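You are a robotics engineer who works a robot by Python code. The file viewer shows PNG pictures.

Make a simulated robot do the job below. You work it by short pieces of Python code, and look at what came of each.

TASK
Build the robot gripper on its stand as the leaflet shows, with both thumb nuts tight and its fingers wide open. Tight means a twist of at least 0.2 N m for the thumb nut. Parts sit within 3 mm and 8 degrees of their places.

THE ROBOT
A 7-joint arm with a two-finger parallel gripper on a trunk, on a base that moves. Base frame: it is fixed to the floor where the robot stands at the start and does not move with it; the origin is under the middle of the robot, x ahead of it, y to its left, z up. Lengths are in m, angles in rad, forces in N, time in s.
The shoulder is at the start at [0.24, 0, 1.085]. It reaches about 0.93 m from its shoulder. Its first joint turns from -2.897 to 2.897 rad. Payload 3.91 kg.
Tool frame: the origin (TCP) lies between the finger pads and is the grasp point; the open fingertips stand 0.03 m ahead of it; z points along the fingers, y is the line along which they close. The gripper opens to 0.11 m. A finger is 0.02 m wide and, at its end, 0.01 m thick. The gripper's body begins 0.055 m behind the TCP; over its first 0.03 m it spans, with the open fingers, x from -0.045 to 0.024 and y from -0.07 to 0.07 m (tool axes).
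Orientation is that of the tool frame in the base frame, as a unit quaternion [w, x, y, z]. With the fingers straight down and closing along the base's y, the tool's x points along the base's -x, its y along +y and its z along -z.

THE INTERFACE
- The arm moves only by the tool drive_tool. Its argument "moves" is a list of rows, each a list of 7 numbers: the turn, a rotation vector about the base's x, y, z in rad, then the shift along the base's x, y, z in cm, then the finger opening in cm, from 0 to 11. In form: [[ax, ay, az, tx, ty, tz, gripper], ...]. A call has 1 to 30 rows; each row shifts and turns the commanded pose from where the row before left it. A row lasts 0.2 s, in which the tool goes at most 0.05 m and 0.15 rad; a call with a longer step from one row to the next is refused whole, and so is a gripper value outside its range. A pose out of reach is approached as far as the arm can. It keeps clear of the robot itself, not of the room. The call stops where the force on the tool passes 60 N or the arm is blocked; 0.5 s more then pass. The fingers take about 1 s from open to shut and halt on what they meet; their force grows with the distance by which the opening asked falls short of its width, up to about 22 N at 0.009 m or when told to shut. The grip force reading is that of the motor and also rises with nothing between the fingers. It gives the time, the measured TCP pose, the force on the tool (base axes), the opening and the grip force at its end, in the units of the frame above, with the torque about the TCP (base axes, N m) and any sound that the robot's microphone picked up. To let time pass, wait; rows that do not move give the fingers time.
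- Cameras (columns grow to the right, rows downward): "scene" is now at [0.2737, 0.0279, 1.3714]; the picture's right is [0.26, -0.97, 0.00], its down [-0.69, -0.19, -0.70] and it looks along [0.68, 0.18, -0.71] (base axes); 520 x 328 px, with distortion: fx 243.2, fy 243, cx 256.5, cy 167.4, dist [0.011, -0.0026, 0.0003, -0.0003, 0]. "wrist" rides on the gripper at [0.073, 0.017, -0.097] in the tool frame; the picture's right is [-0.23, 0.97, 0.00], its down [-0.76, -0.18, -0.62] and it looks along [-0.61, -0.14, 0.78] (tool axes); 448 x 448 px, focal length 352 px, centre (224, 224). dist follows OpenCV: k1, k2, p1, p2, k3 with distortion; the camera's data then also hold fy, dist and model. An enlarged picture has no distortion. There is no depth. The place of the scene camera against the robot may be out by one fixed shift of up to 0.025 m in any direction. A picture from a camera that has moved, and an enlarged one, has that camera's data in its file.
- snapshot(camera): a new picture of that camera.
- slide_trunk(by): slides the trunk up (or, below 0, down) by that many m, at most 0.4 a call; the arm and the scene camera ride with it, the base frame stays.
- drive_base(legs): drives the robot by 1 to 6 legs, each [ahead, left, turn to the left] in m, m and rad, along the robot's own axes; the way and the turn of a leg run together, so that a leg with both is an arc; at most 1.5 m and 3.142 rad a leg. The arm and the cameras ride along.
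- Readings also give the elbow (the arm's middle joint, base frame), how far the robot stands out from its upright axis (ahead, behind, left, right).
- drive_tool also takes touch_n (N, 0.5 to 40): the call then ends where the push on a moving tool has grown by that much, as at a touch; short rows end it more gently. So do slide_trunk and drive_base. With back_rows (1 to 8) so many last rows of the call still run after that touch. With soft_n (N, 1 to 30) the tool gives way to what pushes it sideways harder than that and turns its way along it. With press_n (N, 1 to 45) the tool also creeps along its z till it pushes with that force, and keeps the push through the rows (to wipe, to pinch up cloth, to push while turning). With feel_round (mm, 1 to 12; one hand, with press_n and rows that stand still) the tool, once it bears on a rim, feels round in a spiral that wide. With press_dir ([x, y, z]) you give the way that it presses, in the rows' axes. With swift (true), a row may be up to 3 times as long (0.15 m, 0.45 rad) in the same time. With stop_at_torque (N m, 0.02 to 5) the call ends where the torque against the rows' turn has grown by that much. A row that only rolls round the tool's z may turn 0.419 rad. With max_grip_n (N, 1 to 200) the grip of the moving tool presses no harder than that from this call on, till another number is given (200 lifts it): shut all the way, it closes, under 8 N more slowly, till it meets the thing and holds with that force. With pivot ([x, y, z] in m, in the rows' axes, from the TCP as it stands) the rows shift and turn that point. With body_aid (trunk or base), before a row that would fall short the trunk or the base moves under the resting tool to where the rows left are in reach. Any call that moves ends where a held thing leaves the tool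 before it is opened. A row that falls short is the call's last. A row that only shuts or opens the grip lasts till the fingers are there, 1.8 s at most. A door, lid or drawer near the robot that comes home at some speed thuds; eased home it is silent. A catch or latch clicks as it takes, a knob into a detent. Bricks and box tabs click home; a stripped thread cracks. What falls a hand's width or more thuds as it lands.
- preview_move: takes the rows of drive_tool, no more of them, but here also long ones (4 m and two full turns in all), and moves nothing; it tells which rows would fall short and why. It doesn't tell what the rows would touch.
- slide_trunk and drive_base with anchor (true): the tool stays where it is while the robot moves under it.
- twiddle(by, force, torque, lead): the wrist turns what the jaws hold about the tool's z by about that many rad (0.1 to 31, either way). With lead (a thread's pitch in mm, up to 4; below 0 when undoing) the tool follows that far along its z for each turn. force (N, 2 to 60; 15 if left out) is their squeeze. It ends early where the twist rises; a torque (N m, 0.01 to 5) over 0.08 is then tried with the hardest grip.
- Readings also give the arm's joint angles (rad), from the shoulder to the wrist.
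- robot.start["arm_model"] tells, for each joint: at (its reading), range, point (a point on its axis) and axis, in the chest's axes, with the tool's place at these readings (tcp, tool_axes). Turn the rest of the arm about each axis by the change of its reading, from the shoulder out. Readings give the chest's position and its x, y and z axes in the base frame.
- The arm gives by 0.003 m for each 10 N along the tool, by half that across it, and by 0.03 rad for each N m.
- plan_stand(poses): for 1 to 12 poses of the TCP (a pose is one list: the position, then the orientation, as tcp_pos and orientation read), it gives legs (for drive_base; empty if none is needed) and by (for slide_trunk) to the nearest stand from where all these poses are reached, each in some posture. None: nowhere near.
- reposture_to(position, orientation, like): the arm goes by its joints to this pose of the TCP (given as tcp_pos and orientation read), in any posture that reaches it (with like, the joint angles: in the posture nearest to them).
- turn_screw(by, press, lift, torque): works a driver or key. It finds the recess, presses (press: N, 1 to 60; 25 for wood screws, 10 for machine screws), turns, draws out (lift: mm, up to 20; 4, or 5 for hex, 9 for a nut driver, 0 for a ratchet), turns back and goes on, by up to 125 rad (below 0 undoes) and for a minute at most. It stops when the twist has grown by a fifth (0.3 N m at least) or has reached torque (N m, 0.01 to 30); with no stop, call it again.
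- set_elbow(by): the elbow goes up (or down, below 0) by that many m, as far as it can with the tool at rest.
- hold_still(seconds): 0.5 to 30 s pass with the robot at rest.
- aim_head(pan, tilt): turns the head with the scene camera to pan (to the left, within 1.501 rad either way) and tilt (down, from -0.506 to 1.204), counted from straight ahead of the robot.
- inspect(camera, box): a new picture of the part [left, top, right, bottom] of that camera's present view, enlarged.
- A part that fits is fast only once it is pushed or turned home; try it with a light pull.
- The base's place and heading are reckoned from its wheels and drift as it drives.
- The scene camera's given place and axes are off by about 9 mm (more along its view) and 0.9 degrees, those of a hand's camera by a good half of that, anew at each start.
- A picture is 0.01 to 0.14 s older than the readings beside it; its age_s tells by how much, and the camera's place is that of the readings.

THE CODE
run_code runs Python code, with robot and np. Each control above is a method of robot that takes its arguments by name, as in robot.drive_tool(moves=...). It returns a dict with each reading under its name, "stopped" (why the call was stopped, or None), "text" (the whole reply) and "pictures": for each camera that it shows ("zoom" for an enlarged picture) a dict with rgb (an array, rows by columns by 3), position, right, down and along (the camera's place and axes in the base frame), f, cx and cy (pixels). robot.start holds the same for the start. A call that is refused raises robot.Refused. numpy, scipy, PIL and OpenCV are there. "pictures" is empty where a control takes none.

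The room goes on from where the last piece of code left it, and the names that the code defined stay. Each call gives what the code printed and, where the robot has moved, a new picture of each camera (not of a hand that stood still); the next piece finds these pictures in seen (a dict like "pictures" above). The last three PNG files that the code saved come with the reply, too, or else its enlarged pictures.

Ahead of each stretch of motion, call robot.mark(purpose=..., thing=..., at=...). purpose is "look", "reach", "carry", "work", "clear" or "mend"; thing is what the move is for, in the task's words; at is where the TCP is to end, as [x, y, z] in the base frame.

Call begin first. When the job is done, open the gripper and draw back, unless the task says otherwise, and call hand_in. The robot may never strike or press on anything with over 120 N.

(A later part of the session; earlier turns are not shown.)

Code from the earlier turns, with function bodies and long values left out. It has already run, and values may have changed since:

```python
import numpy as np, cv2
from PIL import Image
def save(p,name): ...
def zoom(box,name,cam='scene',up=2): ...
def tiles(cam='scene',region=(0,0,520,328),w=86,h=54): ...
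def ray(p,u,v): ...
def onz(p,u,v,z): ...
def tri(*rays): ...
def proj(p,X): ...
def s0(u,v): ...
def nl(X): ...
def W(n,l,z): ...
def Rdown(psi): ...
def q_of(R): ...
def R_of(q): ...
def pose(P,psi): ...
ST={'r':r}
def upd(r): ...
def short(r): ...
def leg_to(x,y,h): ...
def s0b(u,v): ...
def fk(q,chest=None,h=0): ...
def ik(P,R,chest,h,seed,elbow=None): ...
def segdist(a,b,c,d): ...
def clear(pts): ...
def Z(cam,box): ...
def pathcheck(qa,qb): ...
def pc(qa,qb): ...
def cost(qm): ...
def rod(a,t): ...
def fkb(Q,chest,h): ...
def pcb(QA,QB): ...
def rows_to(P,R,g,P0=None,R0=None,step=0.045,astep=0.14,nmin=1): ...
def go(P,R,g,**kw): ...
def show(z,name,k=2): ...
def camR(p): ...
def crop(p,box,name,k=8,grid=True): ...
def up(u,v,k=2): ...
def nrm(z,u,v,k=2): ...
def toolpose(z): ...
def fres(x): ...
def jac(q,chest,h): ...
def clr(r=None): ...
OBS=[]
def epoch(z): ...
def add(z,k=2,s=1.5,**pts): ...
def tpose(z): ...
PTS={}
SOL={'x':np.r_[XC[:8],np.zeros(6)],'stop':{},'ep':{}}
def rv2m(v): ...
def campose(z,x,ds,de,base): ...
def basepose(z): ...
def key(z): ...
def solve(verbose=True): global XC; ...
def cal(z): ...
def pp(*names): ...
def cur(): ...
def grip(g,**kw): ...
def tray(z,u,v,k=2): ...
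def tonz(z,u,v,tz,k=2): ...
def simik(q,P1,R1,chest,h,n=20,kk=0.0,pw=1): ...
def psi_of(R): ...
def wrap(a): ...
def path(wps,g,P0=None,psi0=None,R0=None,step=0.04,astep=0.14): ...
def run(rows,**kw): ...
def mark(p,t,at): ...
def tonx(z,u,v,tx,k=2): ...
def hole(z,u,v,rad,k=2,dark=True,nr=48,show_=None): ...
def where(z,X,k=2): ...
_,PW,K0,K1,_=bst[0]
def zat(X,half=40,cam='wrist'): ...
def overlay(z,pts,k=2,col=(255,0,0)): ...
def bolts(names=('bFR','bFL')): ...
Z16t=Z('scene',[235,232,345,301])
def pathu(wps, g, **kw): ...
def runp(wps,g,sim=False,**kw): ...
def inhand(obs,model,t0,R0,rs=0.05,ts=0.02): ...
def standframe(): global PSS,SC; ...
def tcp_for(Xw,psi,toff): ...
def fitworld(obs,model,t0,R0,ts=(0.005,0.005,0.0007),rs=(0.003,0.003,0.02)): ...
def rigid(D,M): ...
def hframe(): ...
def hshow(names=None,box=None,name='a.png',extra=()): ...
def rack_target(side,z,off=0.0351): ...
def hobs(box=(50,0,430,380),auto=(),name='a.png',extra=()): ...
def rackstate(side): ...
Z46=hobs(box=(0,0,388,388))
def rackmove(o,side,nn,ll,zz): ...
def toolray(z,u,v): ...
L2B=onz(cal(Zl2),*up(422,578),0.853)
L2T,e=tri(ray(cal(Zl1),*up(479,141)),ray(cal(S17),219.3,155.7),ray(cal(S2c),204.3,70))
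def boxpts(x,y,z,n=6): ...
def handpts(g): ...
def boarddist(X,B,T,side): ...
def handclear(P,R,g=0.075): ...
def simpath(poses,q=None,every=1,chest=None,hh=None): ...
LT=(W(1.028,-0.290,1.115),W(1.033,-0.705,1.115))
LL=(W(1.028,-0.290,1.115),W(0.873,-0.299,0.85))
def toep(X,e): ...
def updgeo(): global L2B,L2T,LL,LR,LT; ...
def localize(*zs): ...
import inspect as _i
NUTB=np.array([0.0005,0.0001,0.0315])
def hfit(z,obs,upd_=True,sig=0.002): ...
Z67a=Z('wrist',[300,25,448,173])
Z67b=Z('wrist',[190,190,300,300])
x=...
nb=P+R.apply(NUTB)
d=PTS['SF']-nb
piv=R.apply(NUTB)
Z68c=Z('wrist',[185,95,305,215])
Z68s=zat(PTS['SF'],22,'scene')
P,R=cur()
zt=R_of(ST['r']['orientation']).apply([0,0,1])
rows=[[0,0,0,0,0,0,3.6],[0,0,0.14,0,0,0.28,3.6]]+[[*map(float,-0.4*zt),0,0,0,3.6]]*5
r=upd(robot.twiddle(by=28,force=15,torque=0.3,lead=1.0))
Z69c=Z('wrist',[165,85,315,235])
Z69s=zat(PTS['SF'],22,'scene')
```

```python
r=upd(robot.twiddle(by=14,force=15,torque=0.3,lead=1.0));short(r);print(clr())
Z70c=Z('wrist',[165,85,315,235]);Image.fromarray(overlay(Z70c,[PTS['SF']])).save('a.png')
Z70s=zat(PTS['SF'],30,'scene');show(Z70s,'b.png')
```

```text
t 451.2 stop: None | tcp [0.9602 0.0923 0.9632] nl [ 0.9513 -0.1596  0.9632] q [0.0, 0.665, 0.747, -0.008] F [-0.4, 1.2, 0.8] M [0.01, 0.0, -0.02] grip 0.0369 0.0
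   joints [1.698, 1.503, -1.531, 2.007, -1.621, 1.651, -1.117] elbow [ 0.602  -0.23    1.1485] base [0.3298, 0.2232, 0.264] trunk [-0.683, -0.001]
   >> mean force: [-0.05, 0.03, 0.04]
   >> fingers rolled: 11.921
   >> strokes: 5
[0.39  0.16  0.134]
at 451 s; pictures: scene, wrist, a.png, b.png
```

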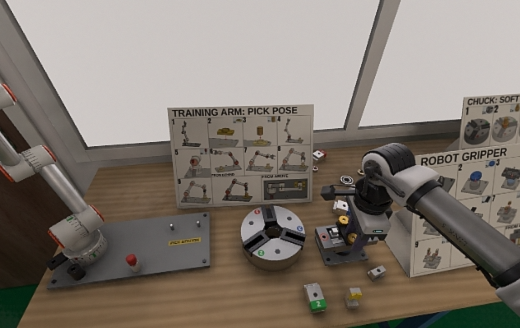

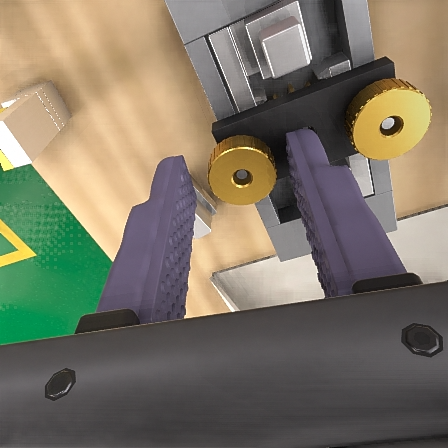

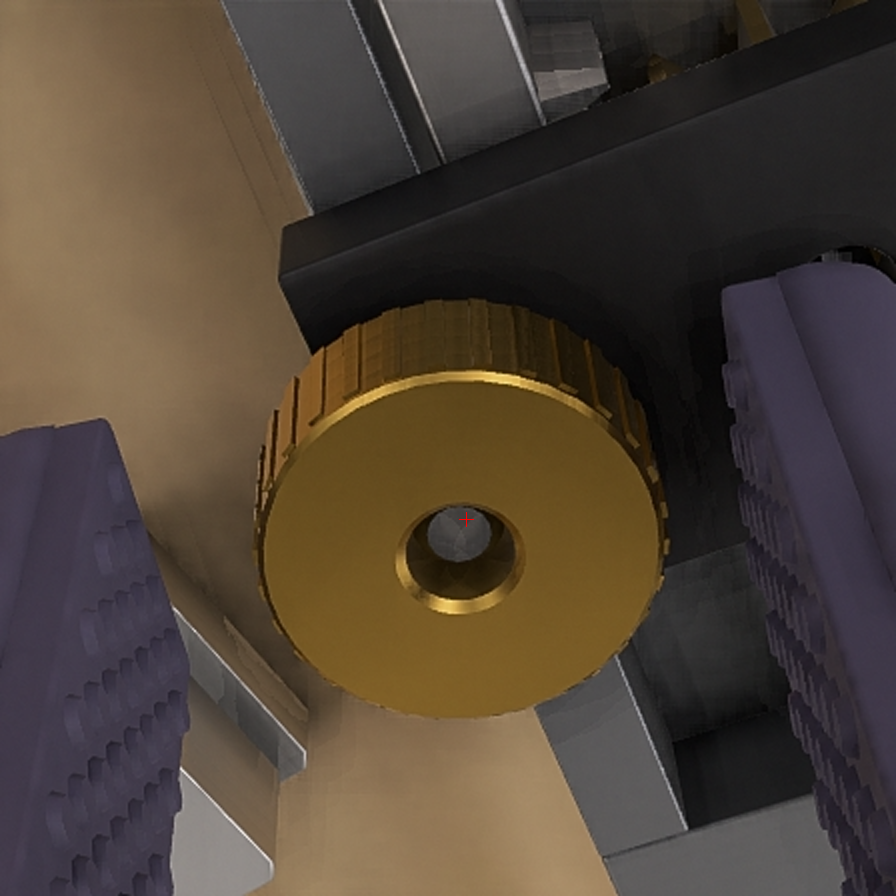

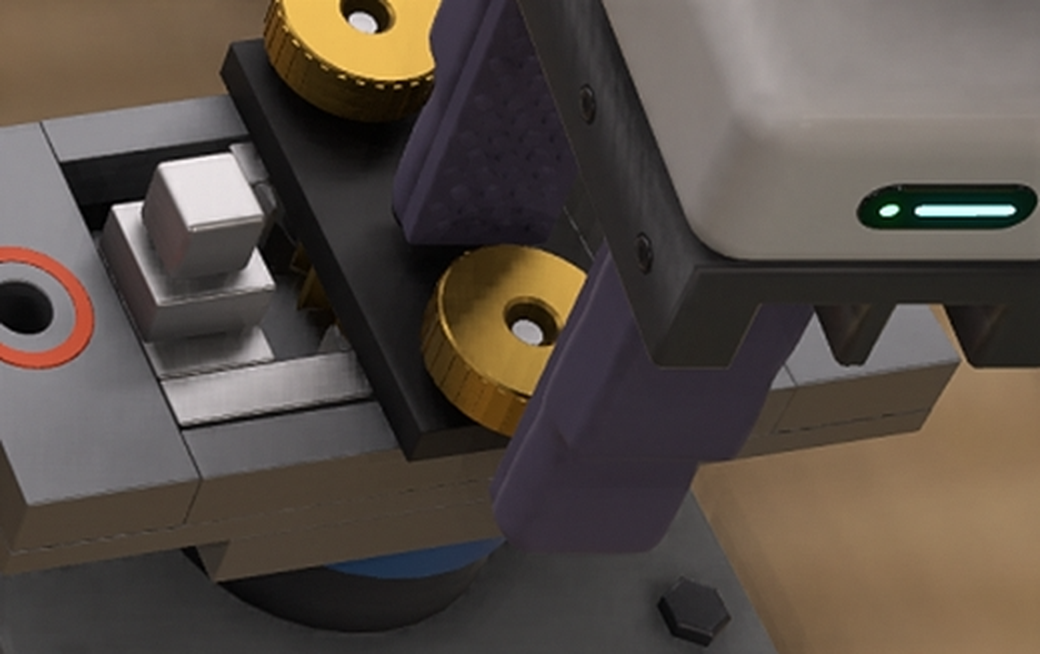

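```python
print(r['text'])
P,R=cur();ST['psi']=psi_of(R);print(np.degrees(ST['psi']))
c=tonz(Z70c,461,558,P[2]-0.9422);print(c*1000,nl(P+R.apply(c)))
Xc=P+R.apply(c);Pt=np.r_[Xc[:2],0.9606]
mark('work','thumb nut (second)',Pt)
rows,_=pathu([(Pt,ST['psi'])],3.6);print(np.round(rows,3))
r=run(rows+[[0,0,0,0,0,0,0]])
Z71c=Z('wrist',[165,85,315,235]);show(Z71c,'a.png')
```

```text
clock: 451.2
tcp_pos: [0.9602, 0.0923, 0.9632]
orientation: [0.0, 0.665, 0.747, -0.008]
wrist_force: [-0.4, 1.2, 0.8]
mean force: [-0.05, 0.03, 0.04]
moment: [0.01, 0.0, -0.02]
grip_width: 0.0369
grip_force: 0.0
joint angles: [1.698, 1.503, -1.531, 2.007, -1.621, 1.651, -1.117]
elbow: [0.641, -0.0662, 1.1485]
trunk travel left (down, up): [-0.683, -0.001]
robot x, y, heading: [0.3298, 0.2232, 0.264]
stands out: [0.64, 0.34, 0.34, 0.422]
chest position: [0.461, 0.2575, 1.1689]
chest axes: [[0.9655, 0.2606, 0.0], [-0.2606, 0.9655, 0.0], [0.0, 0.0, 1.0]]
head pan, tilt: [-0.15, 0.719]
fingers rolled: 11.921
strokes: 5
-98.4330566977915
[ 0.1555  1.1253 20.9267] [ 0.9518 -0.1599  0.9422]
[[ 0.013 -0.009 -0.     0.09   0.    -0.253  3.6  ]]
t 452.1 stop: None | tcp [0.9604 0.0938 0.9612] nl [ 0.9519 -0.1582  0.9612] q [-0.004, 0.665, 0.746, 0.001] F [-0.6, -0.1, 0.3] M [0.01, 0.01, -0.02] grip 0.024 22.1
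   joints [1.705, 1.492, -1.531, 2.002, -1.618, 1.641, -1.127] elbow [ 0.5983 -0.2301  1.1387] base [0.3298, 0.2232, 0.264] trunk [-0.683, -0.001]
   >> joints allow a turn about the tool's z of: [4.189, -1.745]
   clear [0.39  0.157 0.133]
at 452 s; pictures: scene, wrist, a.png
```

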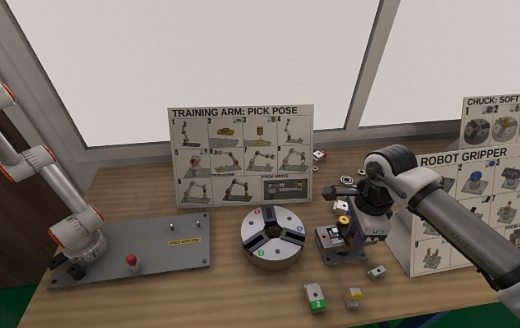

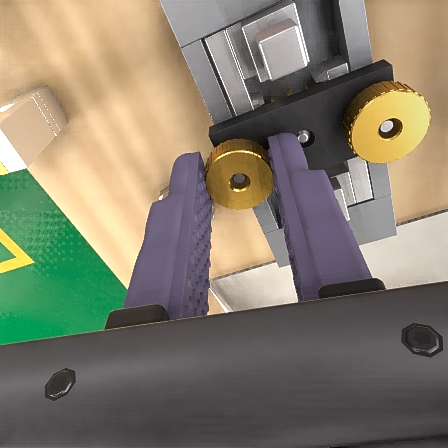

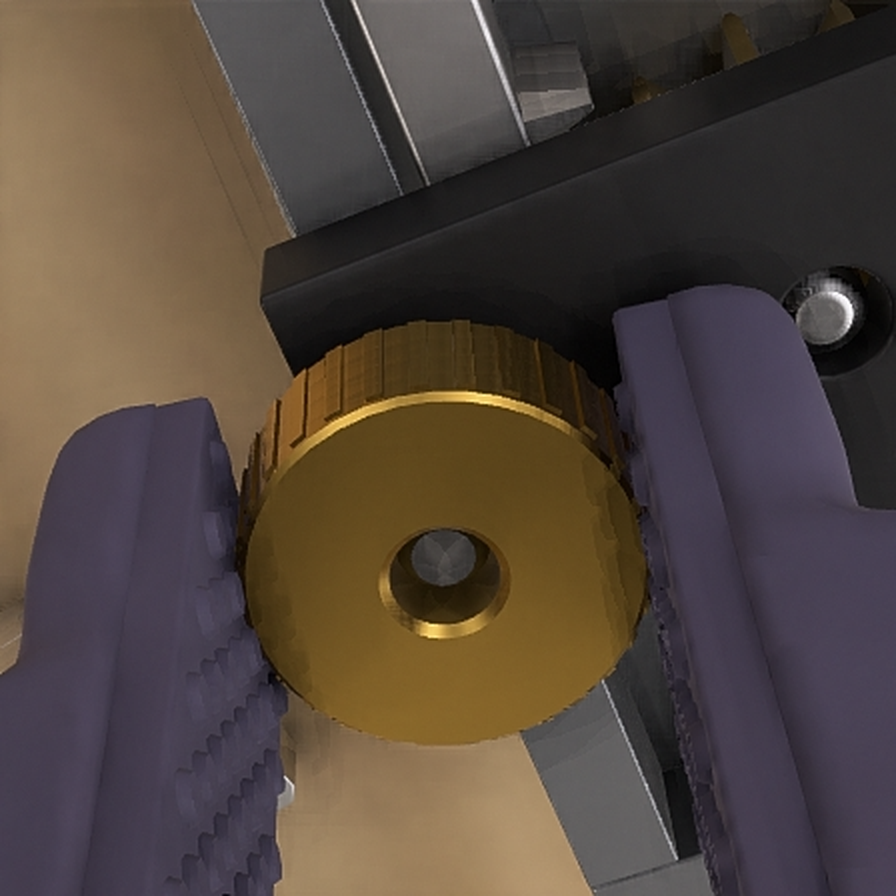

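```python
r=run([[0,0,-0.025,0,0,0,0]]*16,stop_at_torque=0.3)
Z72c=Z('wrist',[165,85,315,235]);show(Z72c,'a.png')
print(np.degrees(psi_of(cur()[1])))
```

```text
t 456.0 stop: None | tcp [0.9605 0.0931 0.961 ] nl [ 0.9518 -0.1589  0.961 ] q [-0.001, 0.799, 0.601, 0.0] F [-2.9, -0.9, -0.4] M [-0.04, 0.09, 0.18] grip 0.0238 21.6
   joints [1.707, 1.492, -1.531, 2.005, -1.625, 1.641, -0.73] elbow [ 0.5987 -0.2298  1.1422] base [0.3298, 0.2232, 0.264] trunk [-0.683, -0.001]
   >> joints allow a turn about the tool's z of: [3.665, -2.269]
   clear [0.391 0.157 0.132]
-121.1208301438549
at 456 s; pictures: scene, wrist, a.png
```

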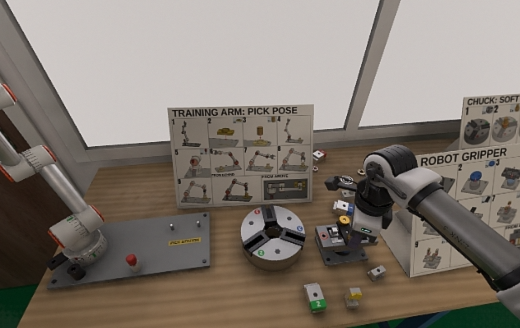

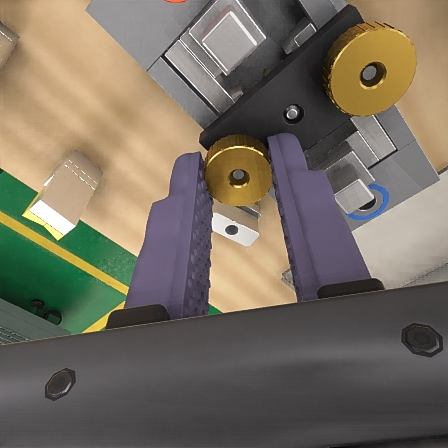

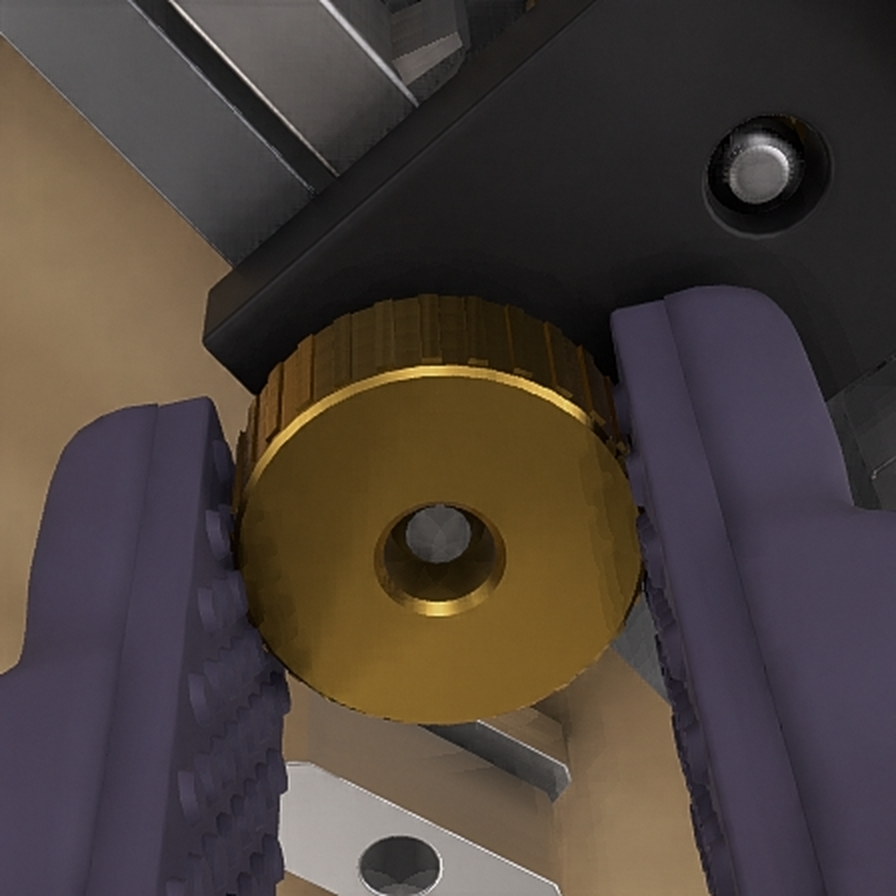

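```python
ms=[]
for i in range(6):
    s=robot.snapshot(camera='scene');ms.append(s.get('moment'))
print(ms, s['text'][:400])
a=cv2.resize(Z71c['rgb'][140:240,100:340],None,fx=4,fy=4,interpolation=cv2.INTER_CUBIC);b=cv2.resize(Z72c['rgb'][128:228,98:338],None,fx=4,fy=4,interpolation=cv2.INTER_CUBIC)
im=np.vstack([a,b]).astype(float);im=(255*(im/255)**0.6).astype(np.uint8);Image.fromarray(im).save('a.png')
```

```text
[None, None, None, None, None, None] taken
at 456 s; pictures: a.png
```

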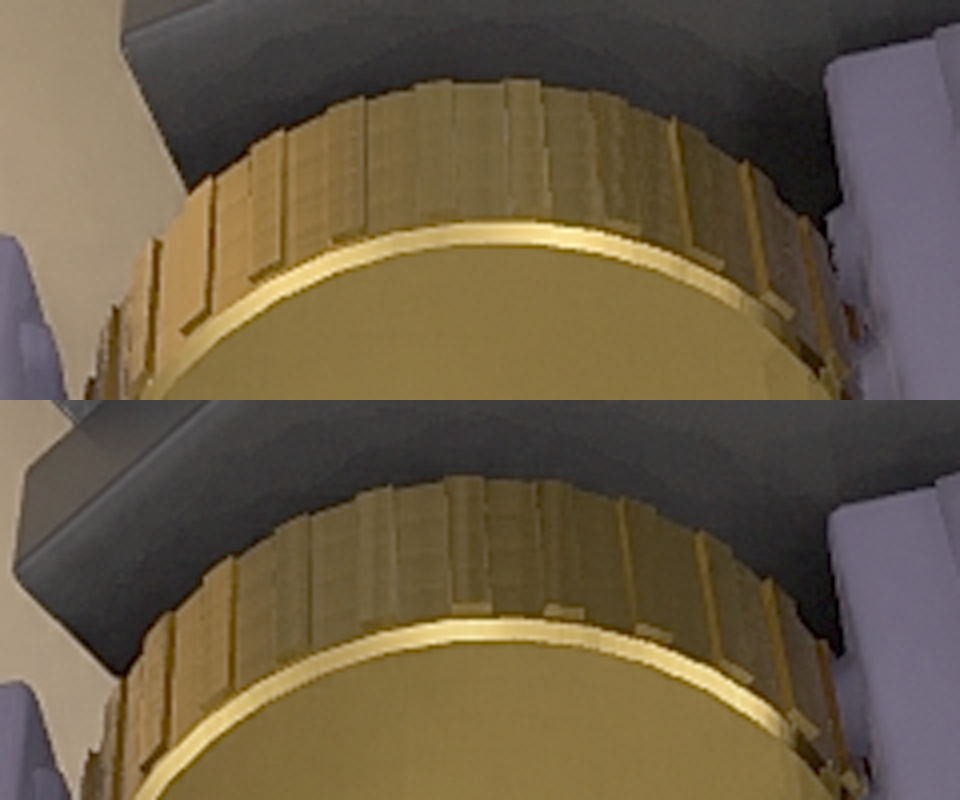

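```python
def ribang(z,cen,pts,ox,oy,dy=0):
    c=onz(cal(z),*up(*cen),0.9422);out=[]
    for u,v in pts:
        X=onz(cal(z),*up((u/4+ox)*2,((v-dy)/4+oy)*2),0.9412);d=X-c;out.append((round(np.degrees(np.arctan2(d[1],d[0])),1),round(np.hypot(d[0],d[1])*1000,1)))
    return out
A=ribang(Z71c,(444,583),[(195,325),(265,276),(347,240),(622,228),(708,262),(778,306)],100,140)
B=ribang(Z72c,(440,559),[(472,610),(565,613),(655,632),(737,672),(803,725)],98,128,400)
print(A);print(B)
for p in (12,360/28): print(p,[round(a%p,1) for a,_ in A],[round(a%p,1) for a,_ in B])
```

```text
[(np.float64(128.2), np.float64(12.5)), (np.float64(116.3), np.float64(12.4)), (np.float64(104.1), np.float64(12.4)), (np.float64(67.3), np.float64(12.5)), (np.float64(54.7), np.float64(12.5)), (np.float64(43.2), np.float64(12.6))]
[(np.float64(64.5), np.float64(12.4)), (np.float64(52.3), np.float64(12.5)), (np.float64(40.2), np.float64(12.5)), (np.float64(27.8), np.float64(12.5)), (np.float64(15.8), np.float64(12.5))]
12 [np.float64(8.2), np.float64(8.3), np.float64(8.1), np.float64(7.3), np.float64(6.7), np.float64(7.2)] [np.float64(4.5), np.float64(4.3), np.float64(4.2), np.float64(3.8), np.float64(3.8)]
12.857142857142858 [np.float64(12.5), np.float64(0.6), np.float64(1.2), np.float64(3.0), np.float64(3.3), np.float64(4.6)] [np.float64(0.2), np.float64(0.9), np.float64(1.6), np.float64(2.1), np.float64(2.9)]
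at 456 s; pictures: none, as the robot has not moved
```

```python
ms=[]
for i in range(6):
    r=upd(robot.hold_still(seconds=0.5));ms.append(r['moment']+r['wrist_force']+[r['grip_force']])
ms=np.array(ms);print(ms);print(ms.mean(0));print(r['text'])
```

```text
[[ 0.    0.07  0.08 -3.7  -0.3   0.7  21.9 ]
 [-0.03  0.09  0.11 -3.    0.2  -0.2  22.3 ]
 [ 0.03  0.07  0.14 -4.1   1.1   0.2  21.7 ]
 [-0.04  0.07  0.14 -2.5   0.4  -0.8  21.7 ]
 [-0.04  0.08  0.09 -3.2   0.9  -0.1  22.1 ]
 [-0.02  0.06  0.07 -3.    0.   -0.3  22.3 ]]
[-0.0167  0.0733  0.105  -3.25    0.3833 -0.0833 22.    ]
clock: 459.0
tcp_pos: [0.9605, 0.0931, 0.961]
orientation: [-0.002, 0.8, 0.6, 0.0]
wrist_force: [-3.0, 0.0, -0.3]
mean force: [-3.04, -0.1, 0.23]
moment: [-0.02, 0.06, 0.07]
grip_width: 0.0233
grip_force: 22.3
joint angles: [1.707, 1.492, -1.531, 2.005, -1.623, 1.641, -0.728]
elbow: [0.6378, -0.0669, 1.1422]
trunk travel left (down, up): [-0.683, -0.001]
robot x, y, heading: [0.3298, 0.2232, 0.264]
stands out: [0.658, 0.34, 0.34, 0.422]
chest position: [0.4608, 0.2575, 1.1689]
chest axes: [[0.9655, 0.2606, 0.0002], [-0.2606, 0.9655, -0.0001], [-0.0002, 0.0, 1.0]]
head pan, tilt: [-0.15, 0.719]
at 459 s; pictures: scene, wrist
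```

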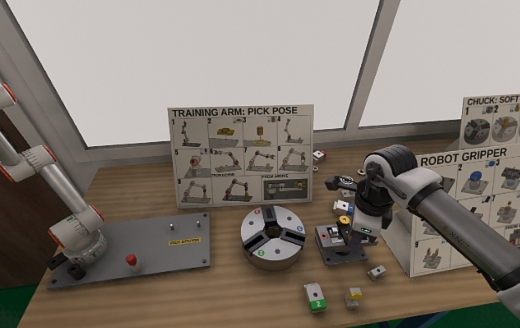

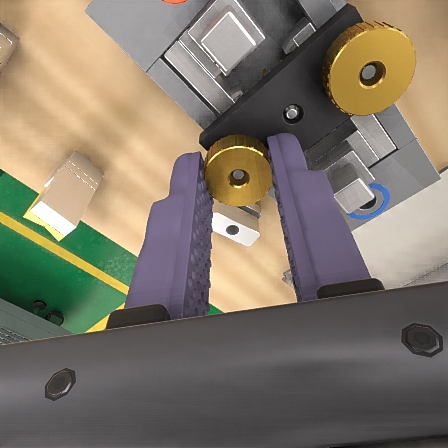

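```python
r=run([[0,0,-0.07,0,0,0,0]]*10,stop_at_torque=0.17)
Z73c=Z('wrist',[165,85,315,235]);show(Z73c,'a.png')
print(np.degrees(psi_of(cur()[1])))
```

```text
t 459.9 stop: stopped in row 3: the torque grew by the amount asked; the commanded pose is now the measured one | tcp [0.9607 0.0932 0.961 ] nl [ 0.9521 -0.1588  0.961 ] q [-0.001, 0.82, 0.572, -0.002] F [1.1, -0.8, -0.1] M [-0.01, 0.01, -0.05] grip 0.0237 21.8
   joints [1.705, 1.494, -1.532, 2.005, -1.623, 1.641, -0.66] elbow [ 0.5988 -0.2319  1.1451] base [0.3299, 0.2232, 0.264] trunk [-0.685, -0.003]
   >> joints allow a turn about the tool's z of: [3.665, -2.269]
   >> stopped in row 3: the torque grew by the amount asked; the commanded pose is now the measured one
   clear [0.39  0.157 0.132]
-125.15944502831238
at 460 s; pictures: scene, wrist, a.png
```

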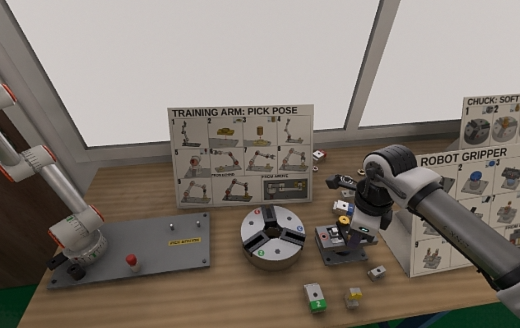

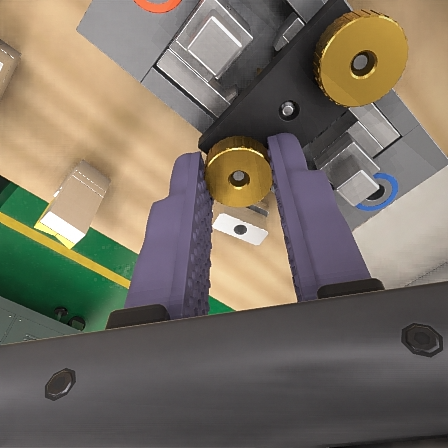

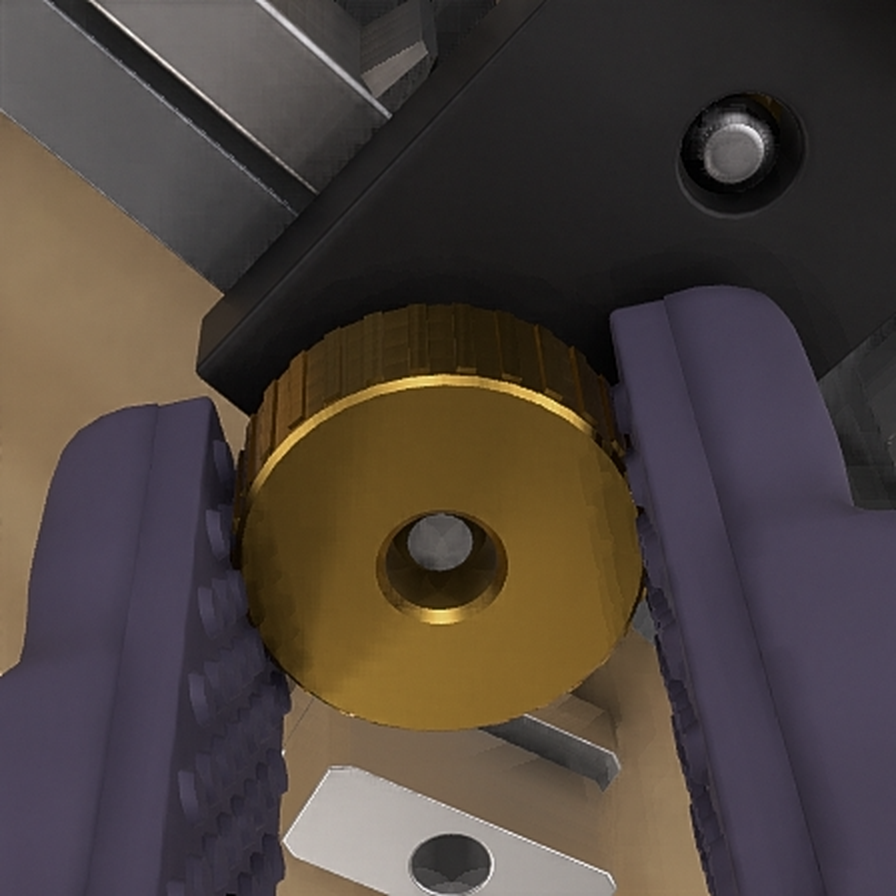

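```python
def ribs(z,cen,zt=0.9422):
    c=onz(cal(z),*up(*cen),zt);oo=cal(z);cam=np.array(oo['position']) if isinstance(oo,dict) and 'position' in oo else None
    an=np.radians(np.arange(0,360,0.25));g=z['rgb'].astype(np.float32).sum(2)
    S=0
    for dz in (-0.001,-0.003,-0.005,-0.007):
        X=c+np.stack([0.0124*np.cos(an),0.0124*np.sin(an),np.full_like(an,dz)],1);uv=proj(cal(z),X).astype(np.float32)-0.5
        S=S+cv2.remap(g,uv[None,:,0],uv[None,:,1],cv2.INTER_LINEAR)[0]
    return S
import matplotlib;matplotlib.use('Agg');import matplotlib.pyplot as plt
plt.figure(figsize=(14,6))
for z,cen,lab in [(Z71c,(444,583),'71'),(Z72c,(440,559),'72'),(Z73c,(442,567),'73')]:
    S=ribs(z,cen);a=np.arange(0,360,0.25);m=(a>10)&(a<125);plt.plot(a[m],S[m],label=lab)
plt.legend();plt.xticks(np.arange(12,125,4));plt.grid();plt.savefig('a.png',dpi=75)
```

```text
Traceback (most recent call last):
  File "code149", line 9, in <module>
    import matplotlib;matplotlib.use('Agg');import matplotlib.pyplot as plt
    ^^^^^^^^^^^^^^^^^
ModuleNotFoundError: No module named 'matplotlib'
at 460 s; pictures: none, as the robot has not moved
```

```python
def strip(z,cen,zt=0.9422,a0=10,a1=125):
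    c=onz(cal(z),*up(*cen),zt);an=np.radians(np.arange(a0,a1,0.125));out=[]
    for dz in np.linspace(0.001,-0.0105,120):
        X=c+np.stack([0.0124*np.cos(an),0.0124*np.sin(an),np.full_like(an,dz)],1);uv=proj(cal(z),X).astype(np.float32)-0.5
        out.append(cv2.remap(z['rgb'],uv[None,:,0],uv[None,:,1],cv2.INTER_CUBIC)[0])
    return (255*(np.array(out)/255)**0.55).astype(np.uint8)
im=np.vstack([strip(z,cen) for z,cen in [(Z71c,(444,583)),(Z72c,(440,559)),(Z73c,(442,567))]])
for a in range(12,125,12): cv2.line(im,((a-10)*8,0),((a-10)*8,im.shape[0]),(255,0,0),1)
Image.fromarray(im).save('a.png')
```

```text
at 460 s; pictures: a.png
```

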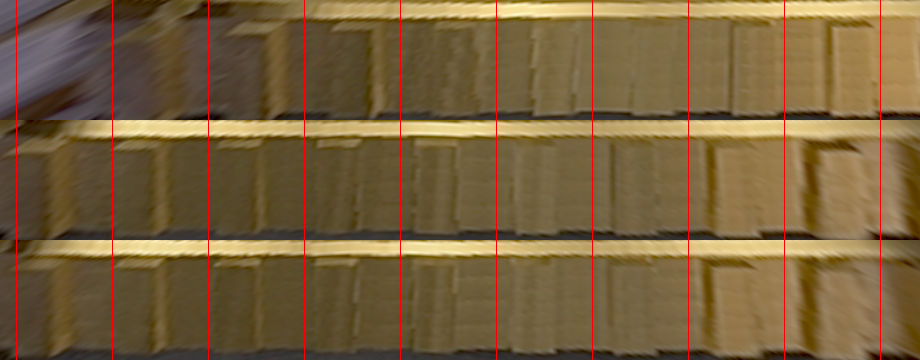

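```python
print(K0,K1,PW)
print({k:nl(PTS[k]) for k in PTS})
am=robot.start['arm_model'];print(am)
```

```text
0.1 3 5
{'pinB': array([ 0.9786, -0.1751,  0.8996]), 'pinS': array([ 0.9787, -0.1432,  0.8996]), 'bBL': array([ 1.0097, -0.1123,  0.8628]), 'bFL': array([ 0.9478, -0.1122,  0.8628]), 'bFR': array([ 0.9477, -0.2062,  0.8628]), 'bBR': array([ 1.0096, -0.2063,  0.8627]), 'hB': array([ 1.3051, -0.433 ,  0.8805]), 'hR': array([ 1.3288, -0.5484,  0.8808]), 'hAx': array([ 1.317 , -0.4906,  0.8871]), 'hSF': array([ 1.2914, -0.496 ,  0.8998]), 'hSB': array([ 1.3426, -0.4854,  0.8997]), 'hc1': array([ 1.274 , -0.4283,  0.8807]), 'hc2': array([ 1.3023, -0.5652,  0.8803]), 'hc3': array([ 1.3603, -0.5535,  0.8799]), 'hc4': array([ 1.3321, -0.4166,  0.8804]), 'fB': array([ 1.3093, -0.3472,  0.86  ]), 'fS': array([ 1.34  , -0.3559,  0.8601]), 'gB': array([ 1.3104, -0.3301,  0.86  ]), 'gS': array([ 1.3411, -0.3389,  0.86  ]), 's1': array([ 1.1734, -0.1953,  0.858 ]), 's2': array([ 1.1995, -0.1955,  0.8578]), 's3': array([ 1.2257, -0.1957,  0.8579]), 'ftR': array([ 1.1537, -0.3112,  0.8877]), 'ftB': array([ 1.1537, -0.2673,  0.8876]), 'rkR': array([ 1.1535, -0.3322,  0.8675]), 'rkL': array([ 1.1536, -0.2464,  0.8677]), 'leafTL': array([ 1.0301, -0.2873,  1.1136]), 'pk1': array([ 1.3478, -0.5296,  0.8803]), 'pk2': array([ 1.3039, -0.5385,  0.8806]), 'pk3': array([ 1.2862, -0.4518,  0.8803]), 'pk4': array([ 1.33  , -0.4431,  0.8809]), 'j3': array([ 1.0952, -0.2147,  0.8799]), 'gear': array([ 0.9625, -0.8608,  0.8615]), 'r2a': array([ 0.8366, -0.8466,  0.8617]), 'r2b': array([ 0.8474, -0.8479,  0.8714]), 'r2c': array([ 0.8635, -0.8461,  0.8716]), 'r2d': array([ 0.8636, -0.8463,  0.8615]), 'r2e': array([ 0.8414, -0.8483,  0.8616]), 'r2f': array([ 0.8488, -0.8644,  0.8726]), 'r2p':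 array([ 0.8589, -0.853 ,  0.8842]), 'HR': array([ 0.9796, -0.1005,  0.9202]), 'HB': array([ 0.9778, -0.2185,  0.9202]), 'CBL': array([ 1.0094, -0.0901,  0.9202]), 'CFL': array([ 0.9502, -0.0892,  0.9201]), 'CFR': array([ 0.948 , -0.2289,  0.9201]), 'CBR': array([ 1.0073, -0.2299,  0.9202]), 'PFL': array([ 0.9571, -0.1149,  0.9203]), 'PFR': array([ 0.9556, -0.2033,  0.9202]), 'PBL': array([ 1.0018, -0.1156,  0.9202]), 'PBR': array([ 1.0003, -0.2041,  0.9202]), 'HAx': array([ 0.9787, -0.1596,  0.9267]), 'SF': array([ 0.9526, -0.1591,  0.9394]), 'SB': array([ 1.0049, -0.1599,  0.9394]), 'r2g': array([ 0.8427, -0.9072,  0.8618]), 'r2h': array([ 0.8475, -0.9092,  0.8618]), 'r2z': array([ 0.8657, -0.8435,  0.8504]), 't1': array([ 0.8484, -0.8758,  0.8616]), 't2': array([ 0.8491, -0.882 ,  0.8617]), 't3': array([ 0.8499, -0.8882,  0.8617]), 't4': array([ 0.8505, -0.8945,  0.8615]), 't5': array([ 0.851 , -0.9007,  0.8615]), 't6': array([ 0.8517, -0.9069,  0.8613]), 'r1a': array([0.8491, 0.2687, 0.8616]), 'r1g': array([0.8539, 0.2077, 0.8614]), 'r1p': array([0.8711, 0.2619, 0.8844]), 'nutL': array([0.9081, 0.1701, 0.8639]), 'nutR': array([0.9007, 0.0809, 0.8642])}
{'at': [-0.45605, 2.04099, -0.93445, 1.91986, -0.86813, 1.92073, -0.47909], 'range': [[-2.86234, 2.86234], [-1.15192, 2.16421], [-2.56563, 2.56563], [0.03491, 2.56563], [-2.86234, 2.86234], [-2.00713, 2.00713], [-3.00197, 3.00197]], 'point': [[0.1, 0.0, 0.1], [0.1, 0.0, 0.0], [0.1864, 0.0424, 0.0489], [0.3671, 0.1626, 0.1818], [0.2904, 0.2328, 0.2427], [0.0863, 0.3388, 0.3266], [0.0863, 0.3388, 0.2566]], 'axis': [[0.0, 0.0, -1.0], [0.4403, -0.8978, 0.0], [0.8004, 0.3926, 0.453], [-0.0655, -0.6939, 0.717], [-0.8337, 0.4329, 0.3428], [-0.4607, -0.8875, 0.0003], [-0.0002, -0.0002, -1.0]], 'slides': [False, False, False, False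, False, False, False], 'tcp': [0.0863, 0.3387, 0.1216], 'tool_axes': [[-1.0, -0.0003, 0.0002], [-0.0003, 1.0, -0.0002], [-0.0002, -0.0002, -1.0]]}
at 460 s; pictures: none, as the robot has not moved
```

```python
Z74=zat(PTS['ftR'],45,'scene');Image.fromarray(overlay(Z74,[PTS['ftR'],PTS['ftB']])).save('a.png')
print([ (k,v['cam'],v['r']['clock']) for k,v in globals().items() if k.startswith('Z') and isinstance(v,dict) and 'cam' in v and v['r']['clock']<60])
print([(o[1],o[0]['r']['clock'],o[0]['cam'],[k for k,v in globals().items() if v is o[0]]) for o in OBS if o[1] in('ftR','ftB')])
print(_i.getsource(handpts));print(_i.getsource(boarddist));print([nl(x) for x in LL],[nl(x) for x in LT],nl(L2B),nl(L2T))
```

```text
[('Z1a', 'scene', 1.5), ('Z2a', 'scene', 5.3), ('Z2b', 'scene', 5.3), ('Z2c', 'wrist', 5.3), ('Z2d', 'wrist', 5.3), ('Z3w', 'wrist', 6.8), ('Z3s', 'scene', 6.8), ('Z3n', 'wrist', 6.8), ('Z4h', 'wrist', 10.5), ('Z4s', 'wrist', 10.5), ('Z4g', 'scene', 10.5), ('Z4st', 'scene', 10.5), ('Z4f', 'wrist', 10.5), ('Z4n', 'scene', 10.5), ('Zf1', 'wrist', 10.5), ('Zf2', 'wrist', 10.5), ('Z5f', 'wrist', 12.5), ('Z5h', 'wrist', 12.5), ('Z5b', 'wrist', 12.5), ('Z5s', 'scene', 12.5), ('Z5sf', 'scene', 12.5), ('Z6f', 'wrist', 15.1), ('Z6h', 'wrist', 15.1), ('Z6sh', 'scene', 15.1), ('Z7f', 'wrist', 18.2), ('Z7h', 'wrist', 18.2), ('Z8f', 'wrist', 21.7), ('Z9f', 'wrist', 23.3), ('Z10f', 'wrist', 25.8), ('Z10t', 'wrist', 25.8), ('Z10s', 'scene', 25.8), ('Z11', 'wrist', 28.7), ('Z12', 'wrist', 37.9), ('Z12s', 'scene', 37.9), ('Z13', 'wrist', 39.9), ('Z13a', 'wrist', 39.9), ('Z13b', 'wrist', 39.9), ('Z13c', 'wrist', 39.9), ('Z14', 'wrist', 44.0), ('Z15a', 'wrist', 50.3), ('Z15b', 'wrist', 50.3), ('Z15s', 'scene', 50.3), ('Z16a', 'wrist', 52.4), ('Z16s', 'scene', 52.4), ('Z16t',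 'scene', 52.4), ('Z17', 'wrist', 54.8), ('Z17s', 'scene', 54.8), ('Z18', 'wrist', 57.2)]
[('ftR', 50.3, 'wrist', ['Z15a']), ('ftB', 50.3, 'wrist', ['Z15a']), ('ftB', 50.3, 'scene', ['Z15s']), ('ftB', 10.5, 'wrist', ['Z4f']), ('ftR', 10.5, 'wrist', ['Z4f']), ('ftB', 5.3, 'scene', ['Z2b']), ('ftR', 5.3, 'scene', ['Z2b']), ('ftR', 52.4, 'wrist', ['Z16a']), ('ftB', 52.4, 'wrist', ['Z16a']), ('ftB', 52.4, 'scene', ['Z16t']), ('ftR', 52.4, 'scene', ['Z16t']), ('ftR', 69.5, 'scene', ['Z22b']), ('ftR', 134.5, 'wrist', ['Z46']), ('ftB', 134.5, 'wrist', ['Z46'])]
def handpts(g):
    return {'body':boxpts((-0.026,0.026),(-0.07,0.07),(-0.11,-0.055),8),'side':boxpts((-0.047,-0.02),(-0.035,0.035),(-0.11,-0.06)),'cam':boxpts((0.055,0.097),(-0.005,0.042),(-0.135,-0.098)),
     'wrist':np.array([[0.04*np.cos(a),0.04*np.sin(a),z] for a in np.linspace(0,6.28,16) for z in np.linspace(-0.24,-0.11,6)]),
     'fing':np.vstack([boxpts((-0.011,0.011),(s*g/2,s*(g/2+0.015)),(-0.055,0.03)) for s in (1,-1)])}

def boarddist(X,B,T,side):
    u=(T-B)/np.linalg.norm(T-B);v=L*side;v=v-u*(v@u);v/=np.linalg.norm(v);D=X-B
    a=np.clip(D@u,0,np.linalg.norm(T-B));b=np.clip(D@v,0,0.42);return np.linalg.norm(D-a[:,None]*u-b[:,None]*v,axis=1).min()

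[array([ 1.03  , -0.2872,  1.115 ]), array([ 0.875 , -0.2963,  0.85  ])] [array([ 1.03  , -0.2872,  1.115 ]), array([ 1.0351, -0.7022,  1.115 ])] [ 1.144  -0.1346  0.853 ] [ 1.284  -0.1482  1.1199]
at 460 s; pictures: a.png
```

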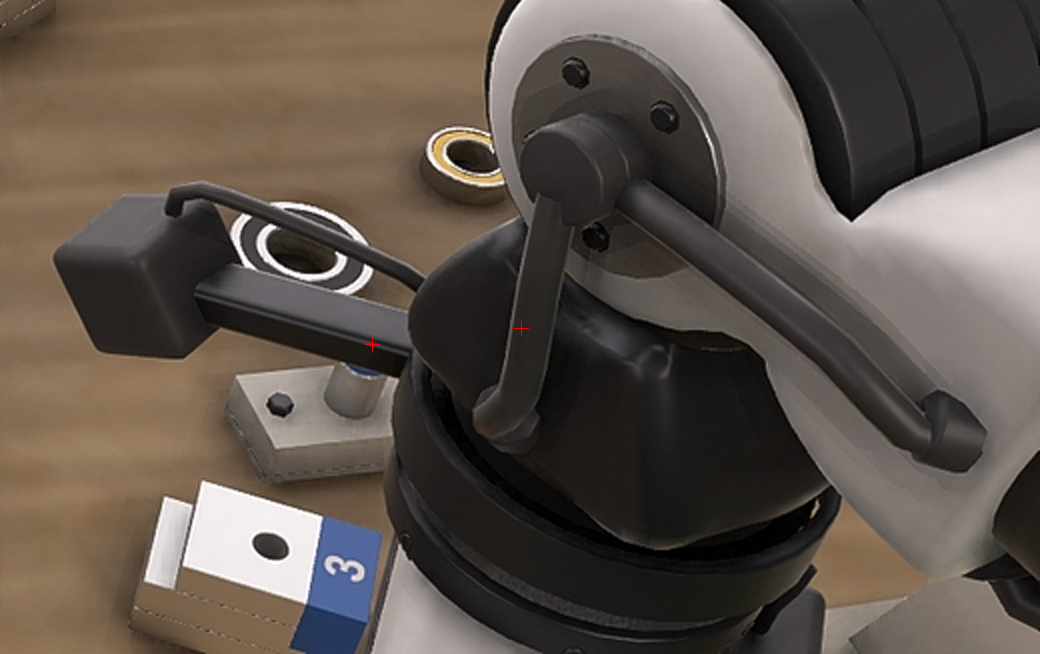

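```python
show(Z46,'a.png');show(Z16t,'b.png')
Z75=Z('scene',[400,170,520,280]);show(Z75,'c.png')
```

```text
at 460 s; pictures: a.png, b.png, c.png
```

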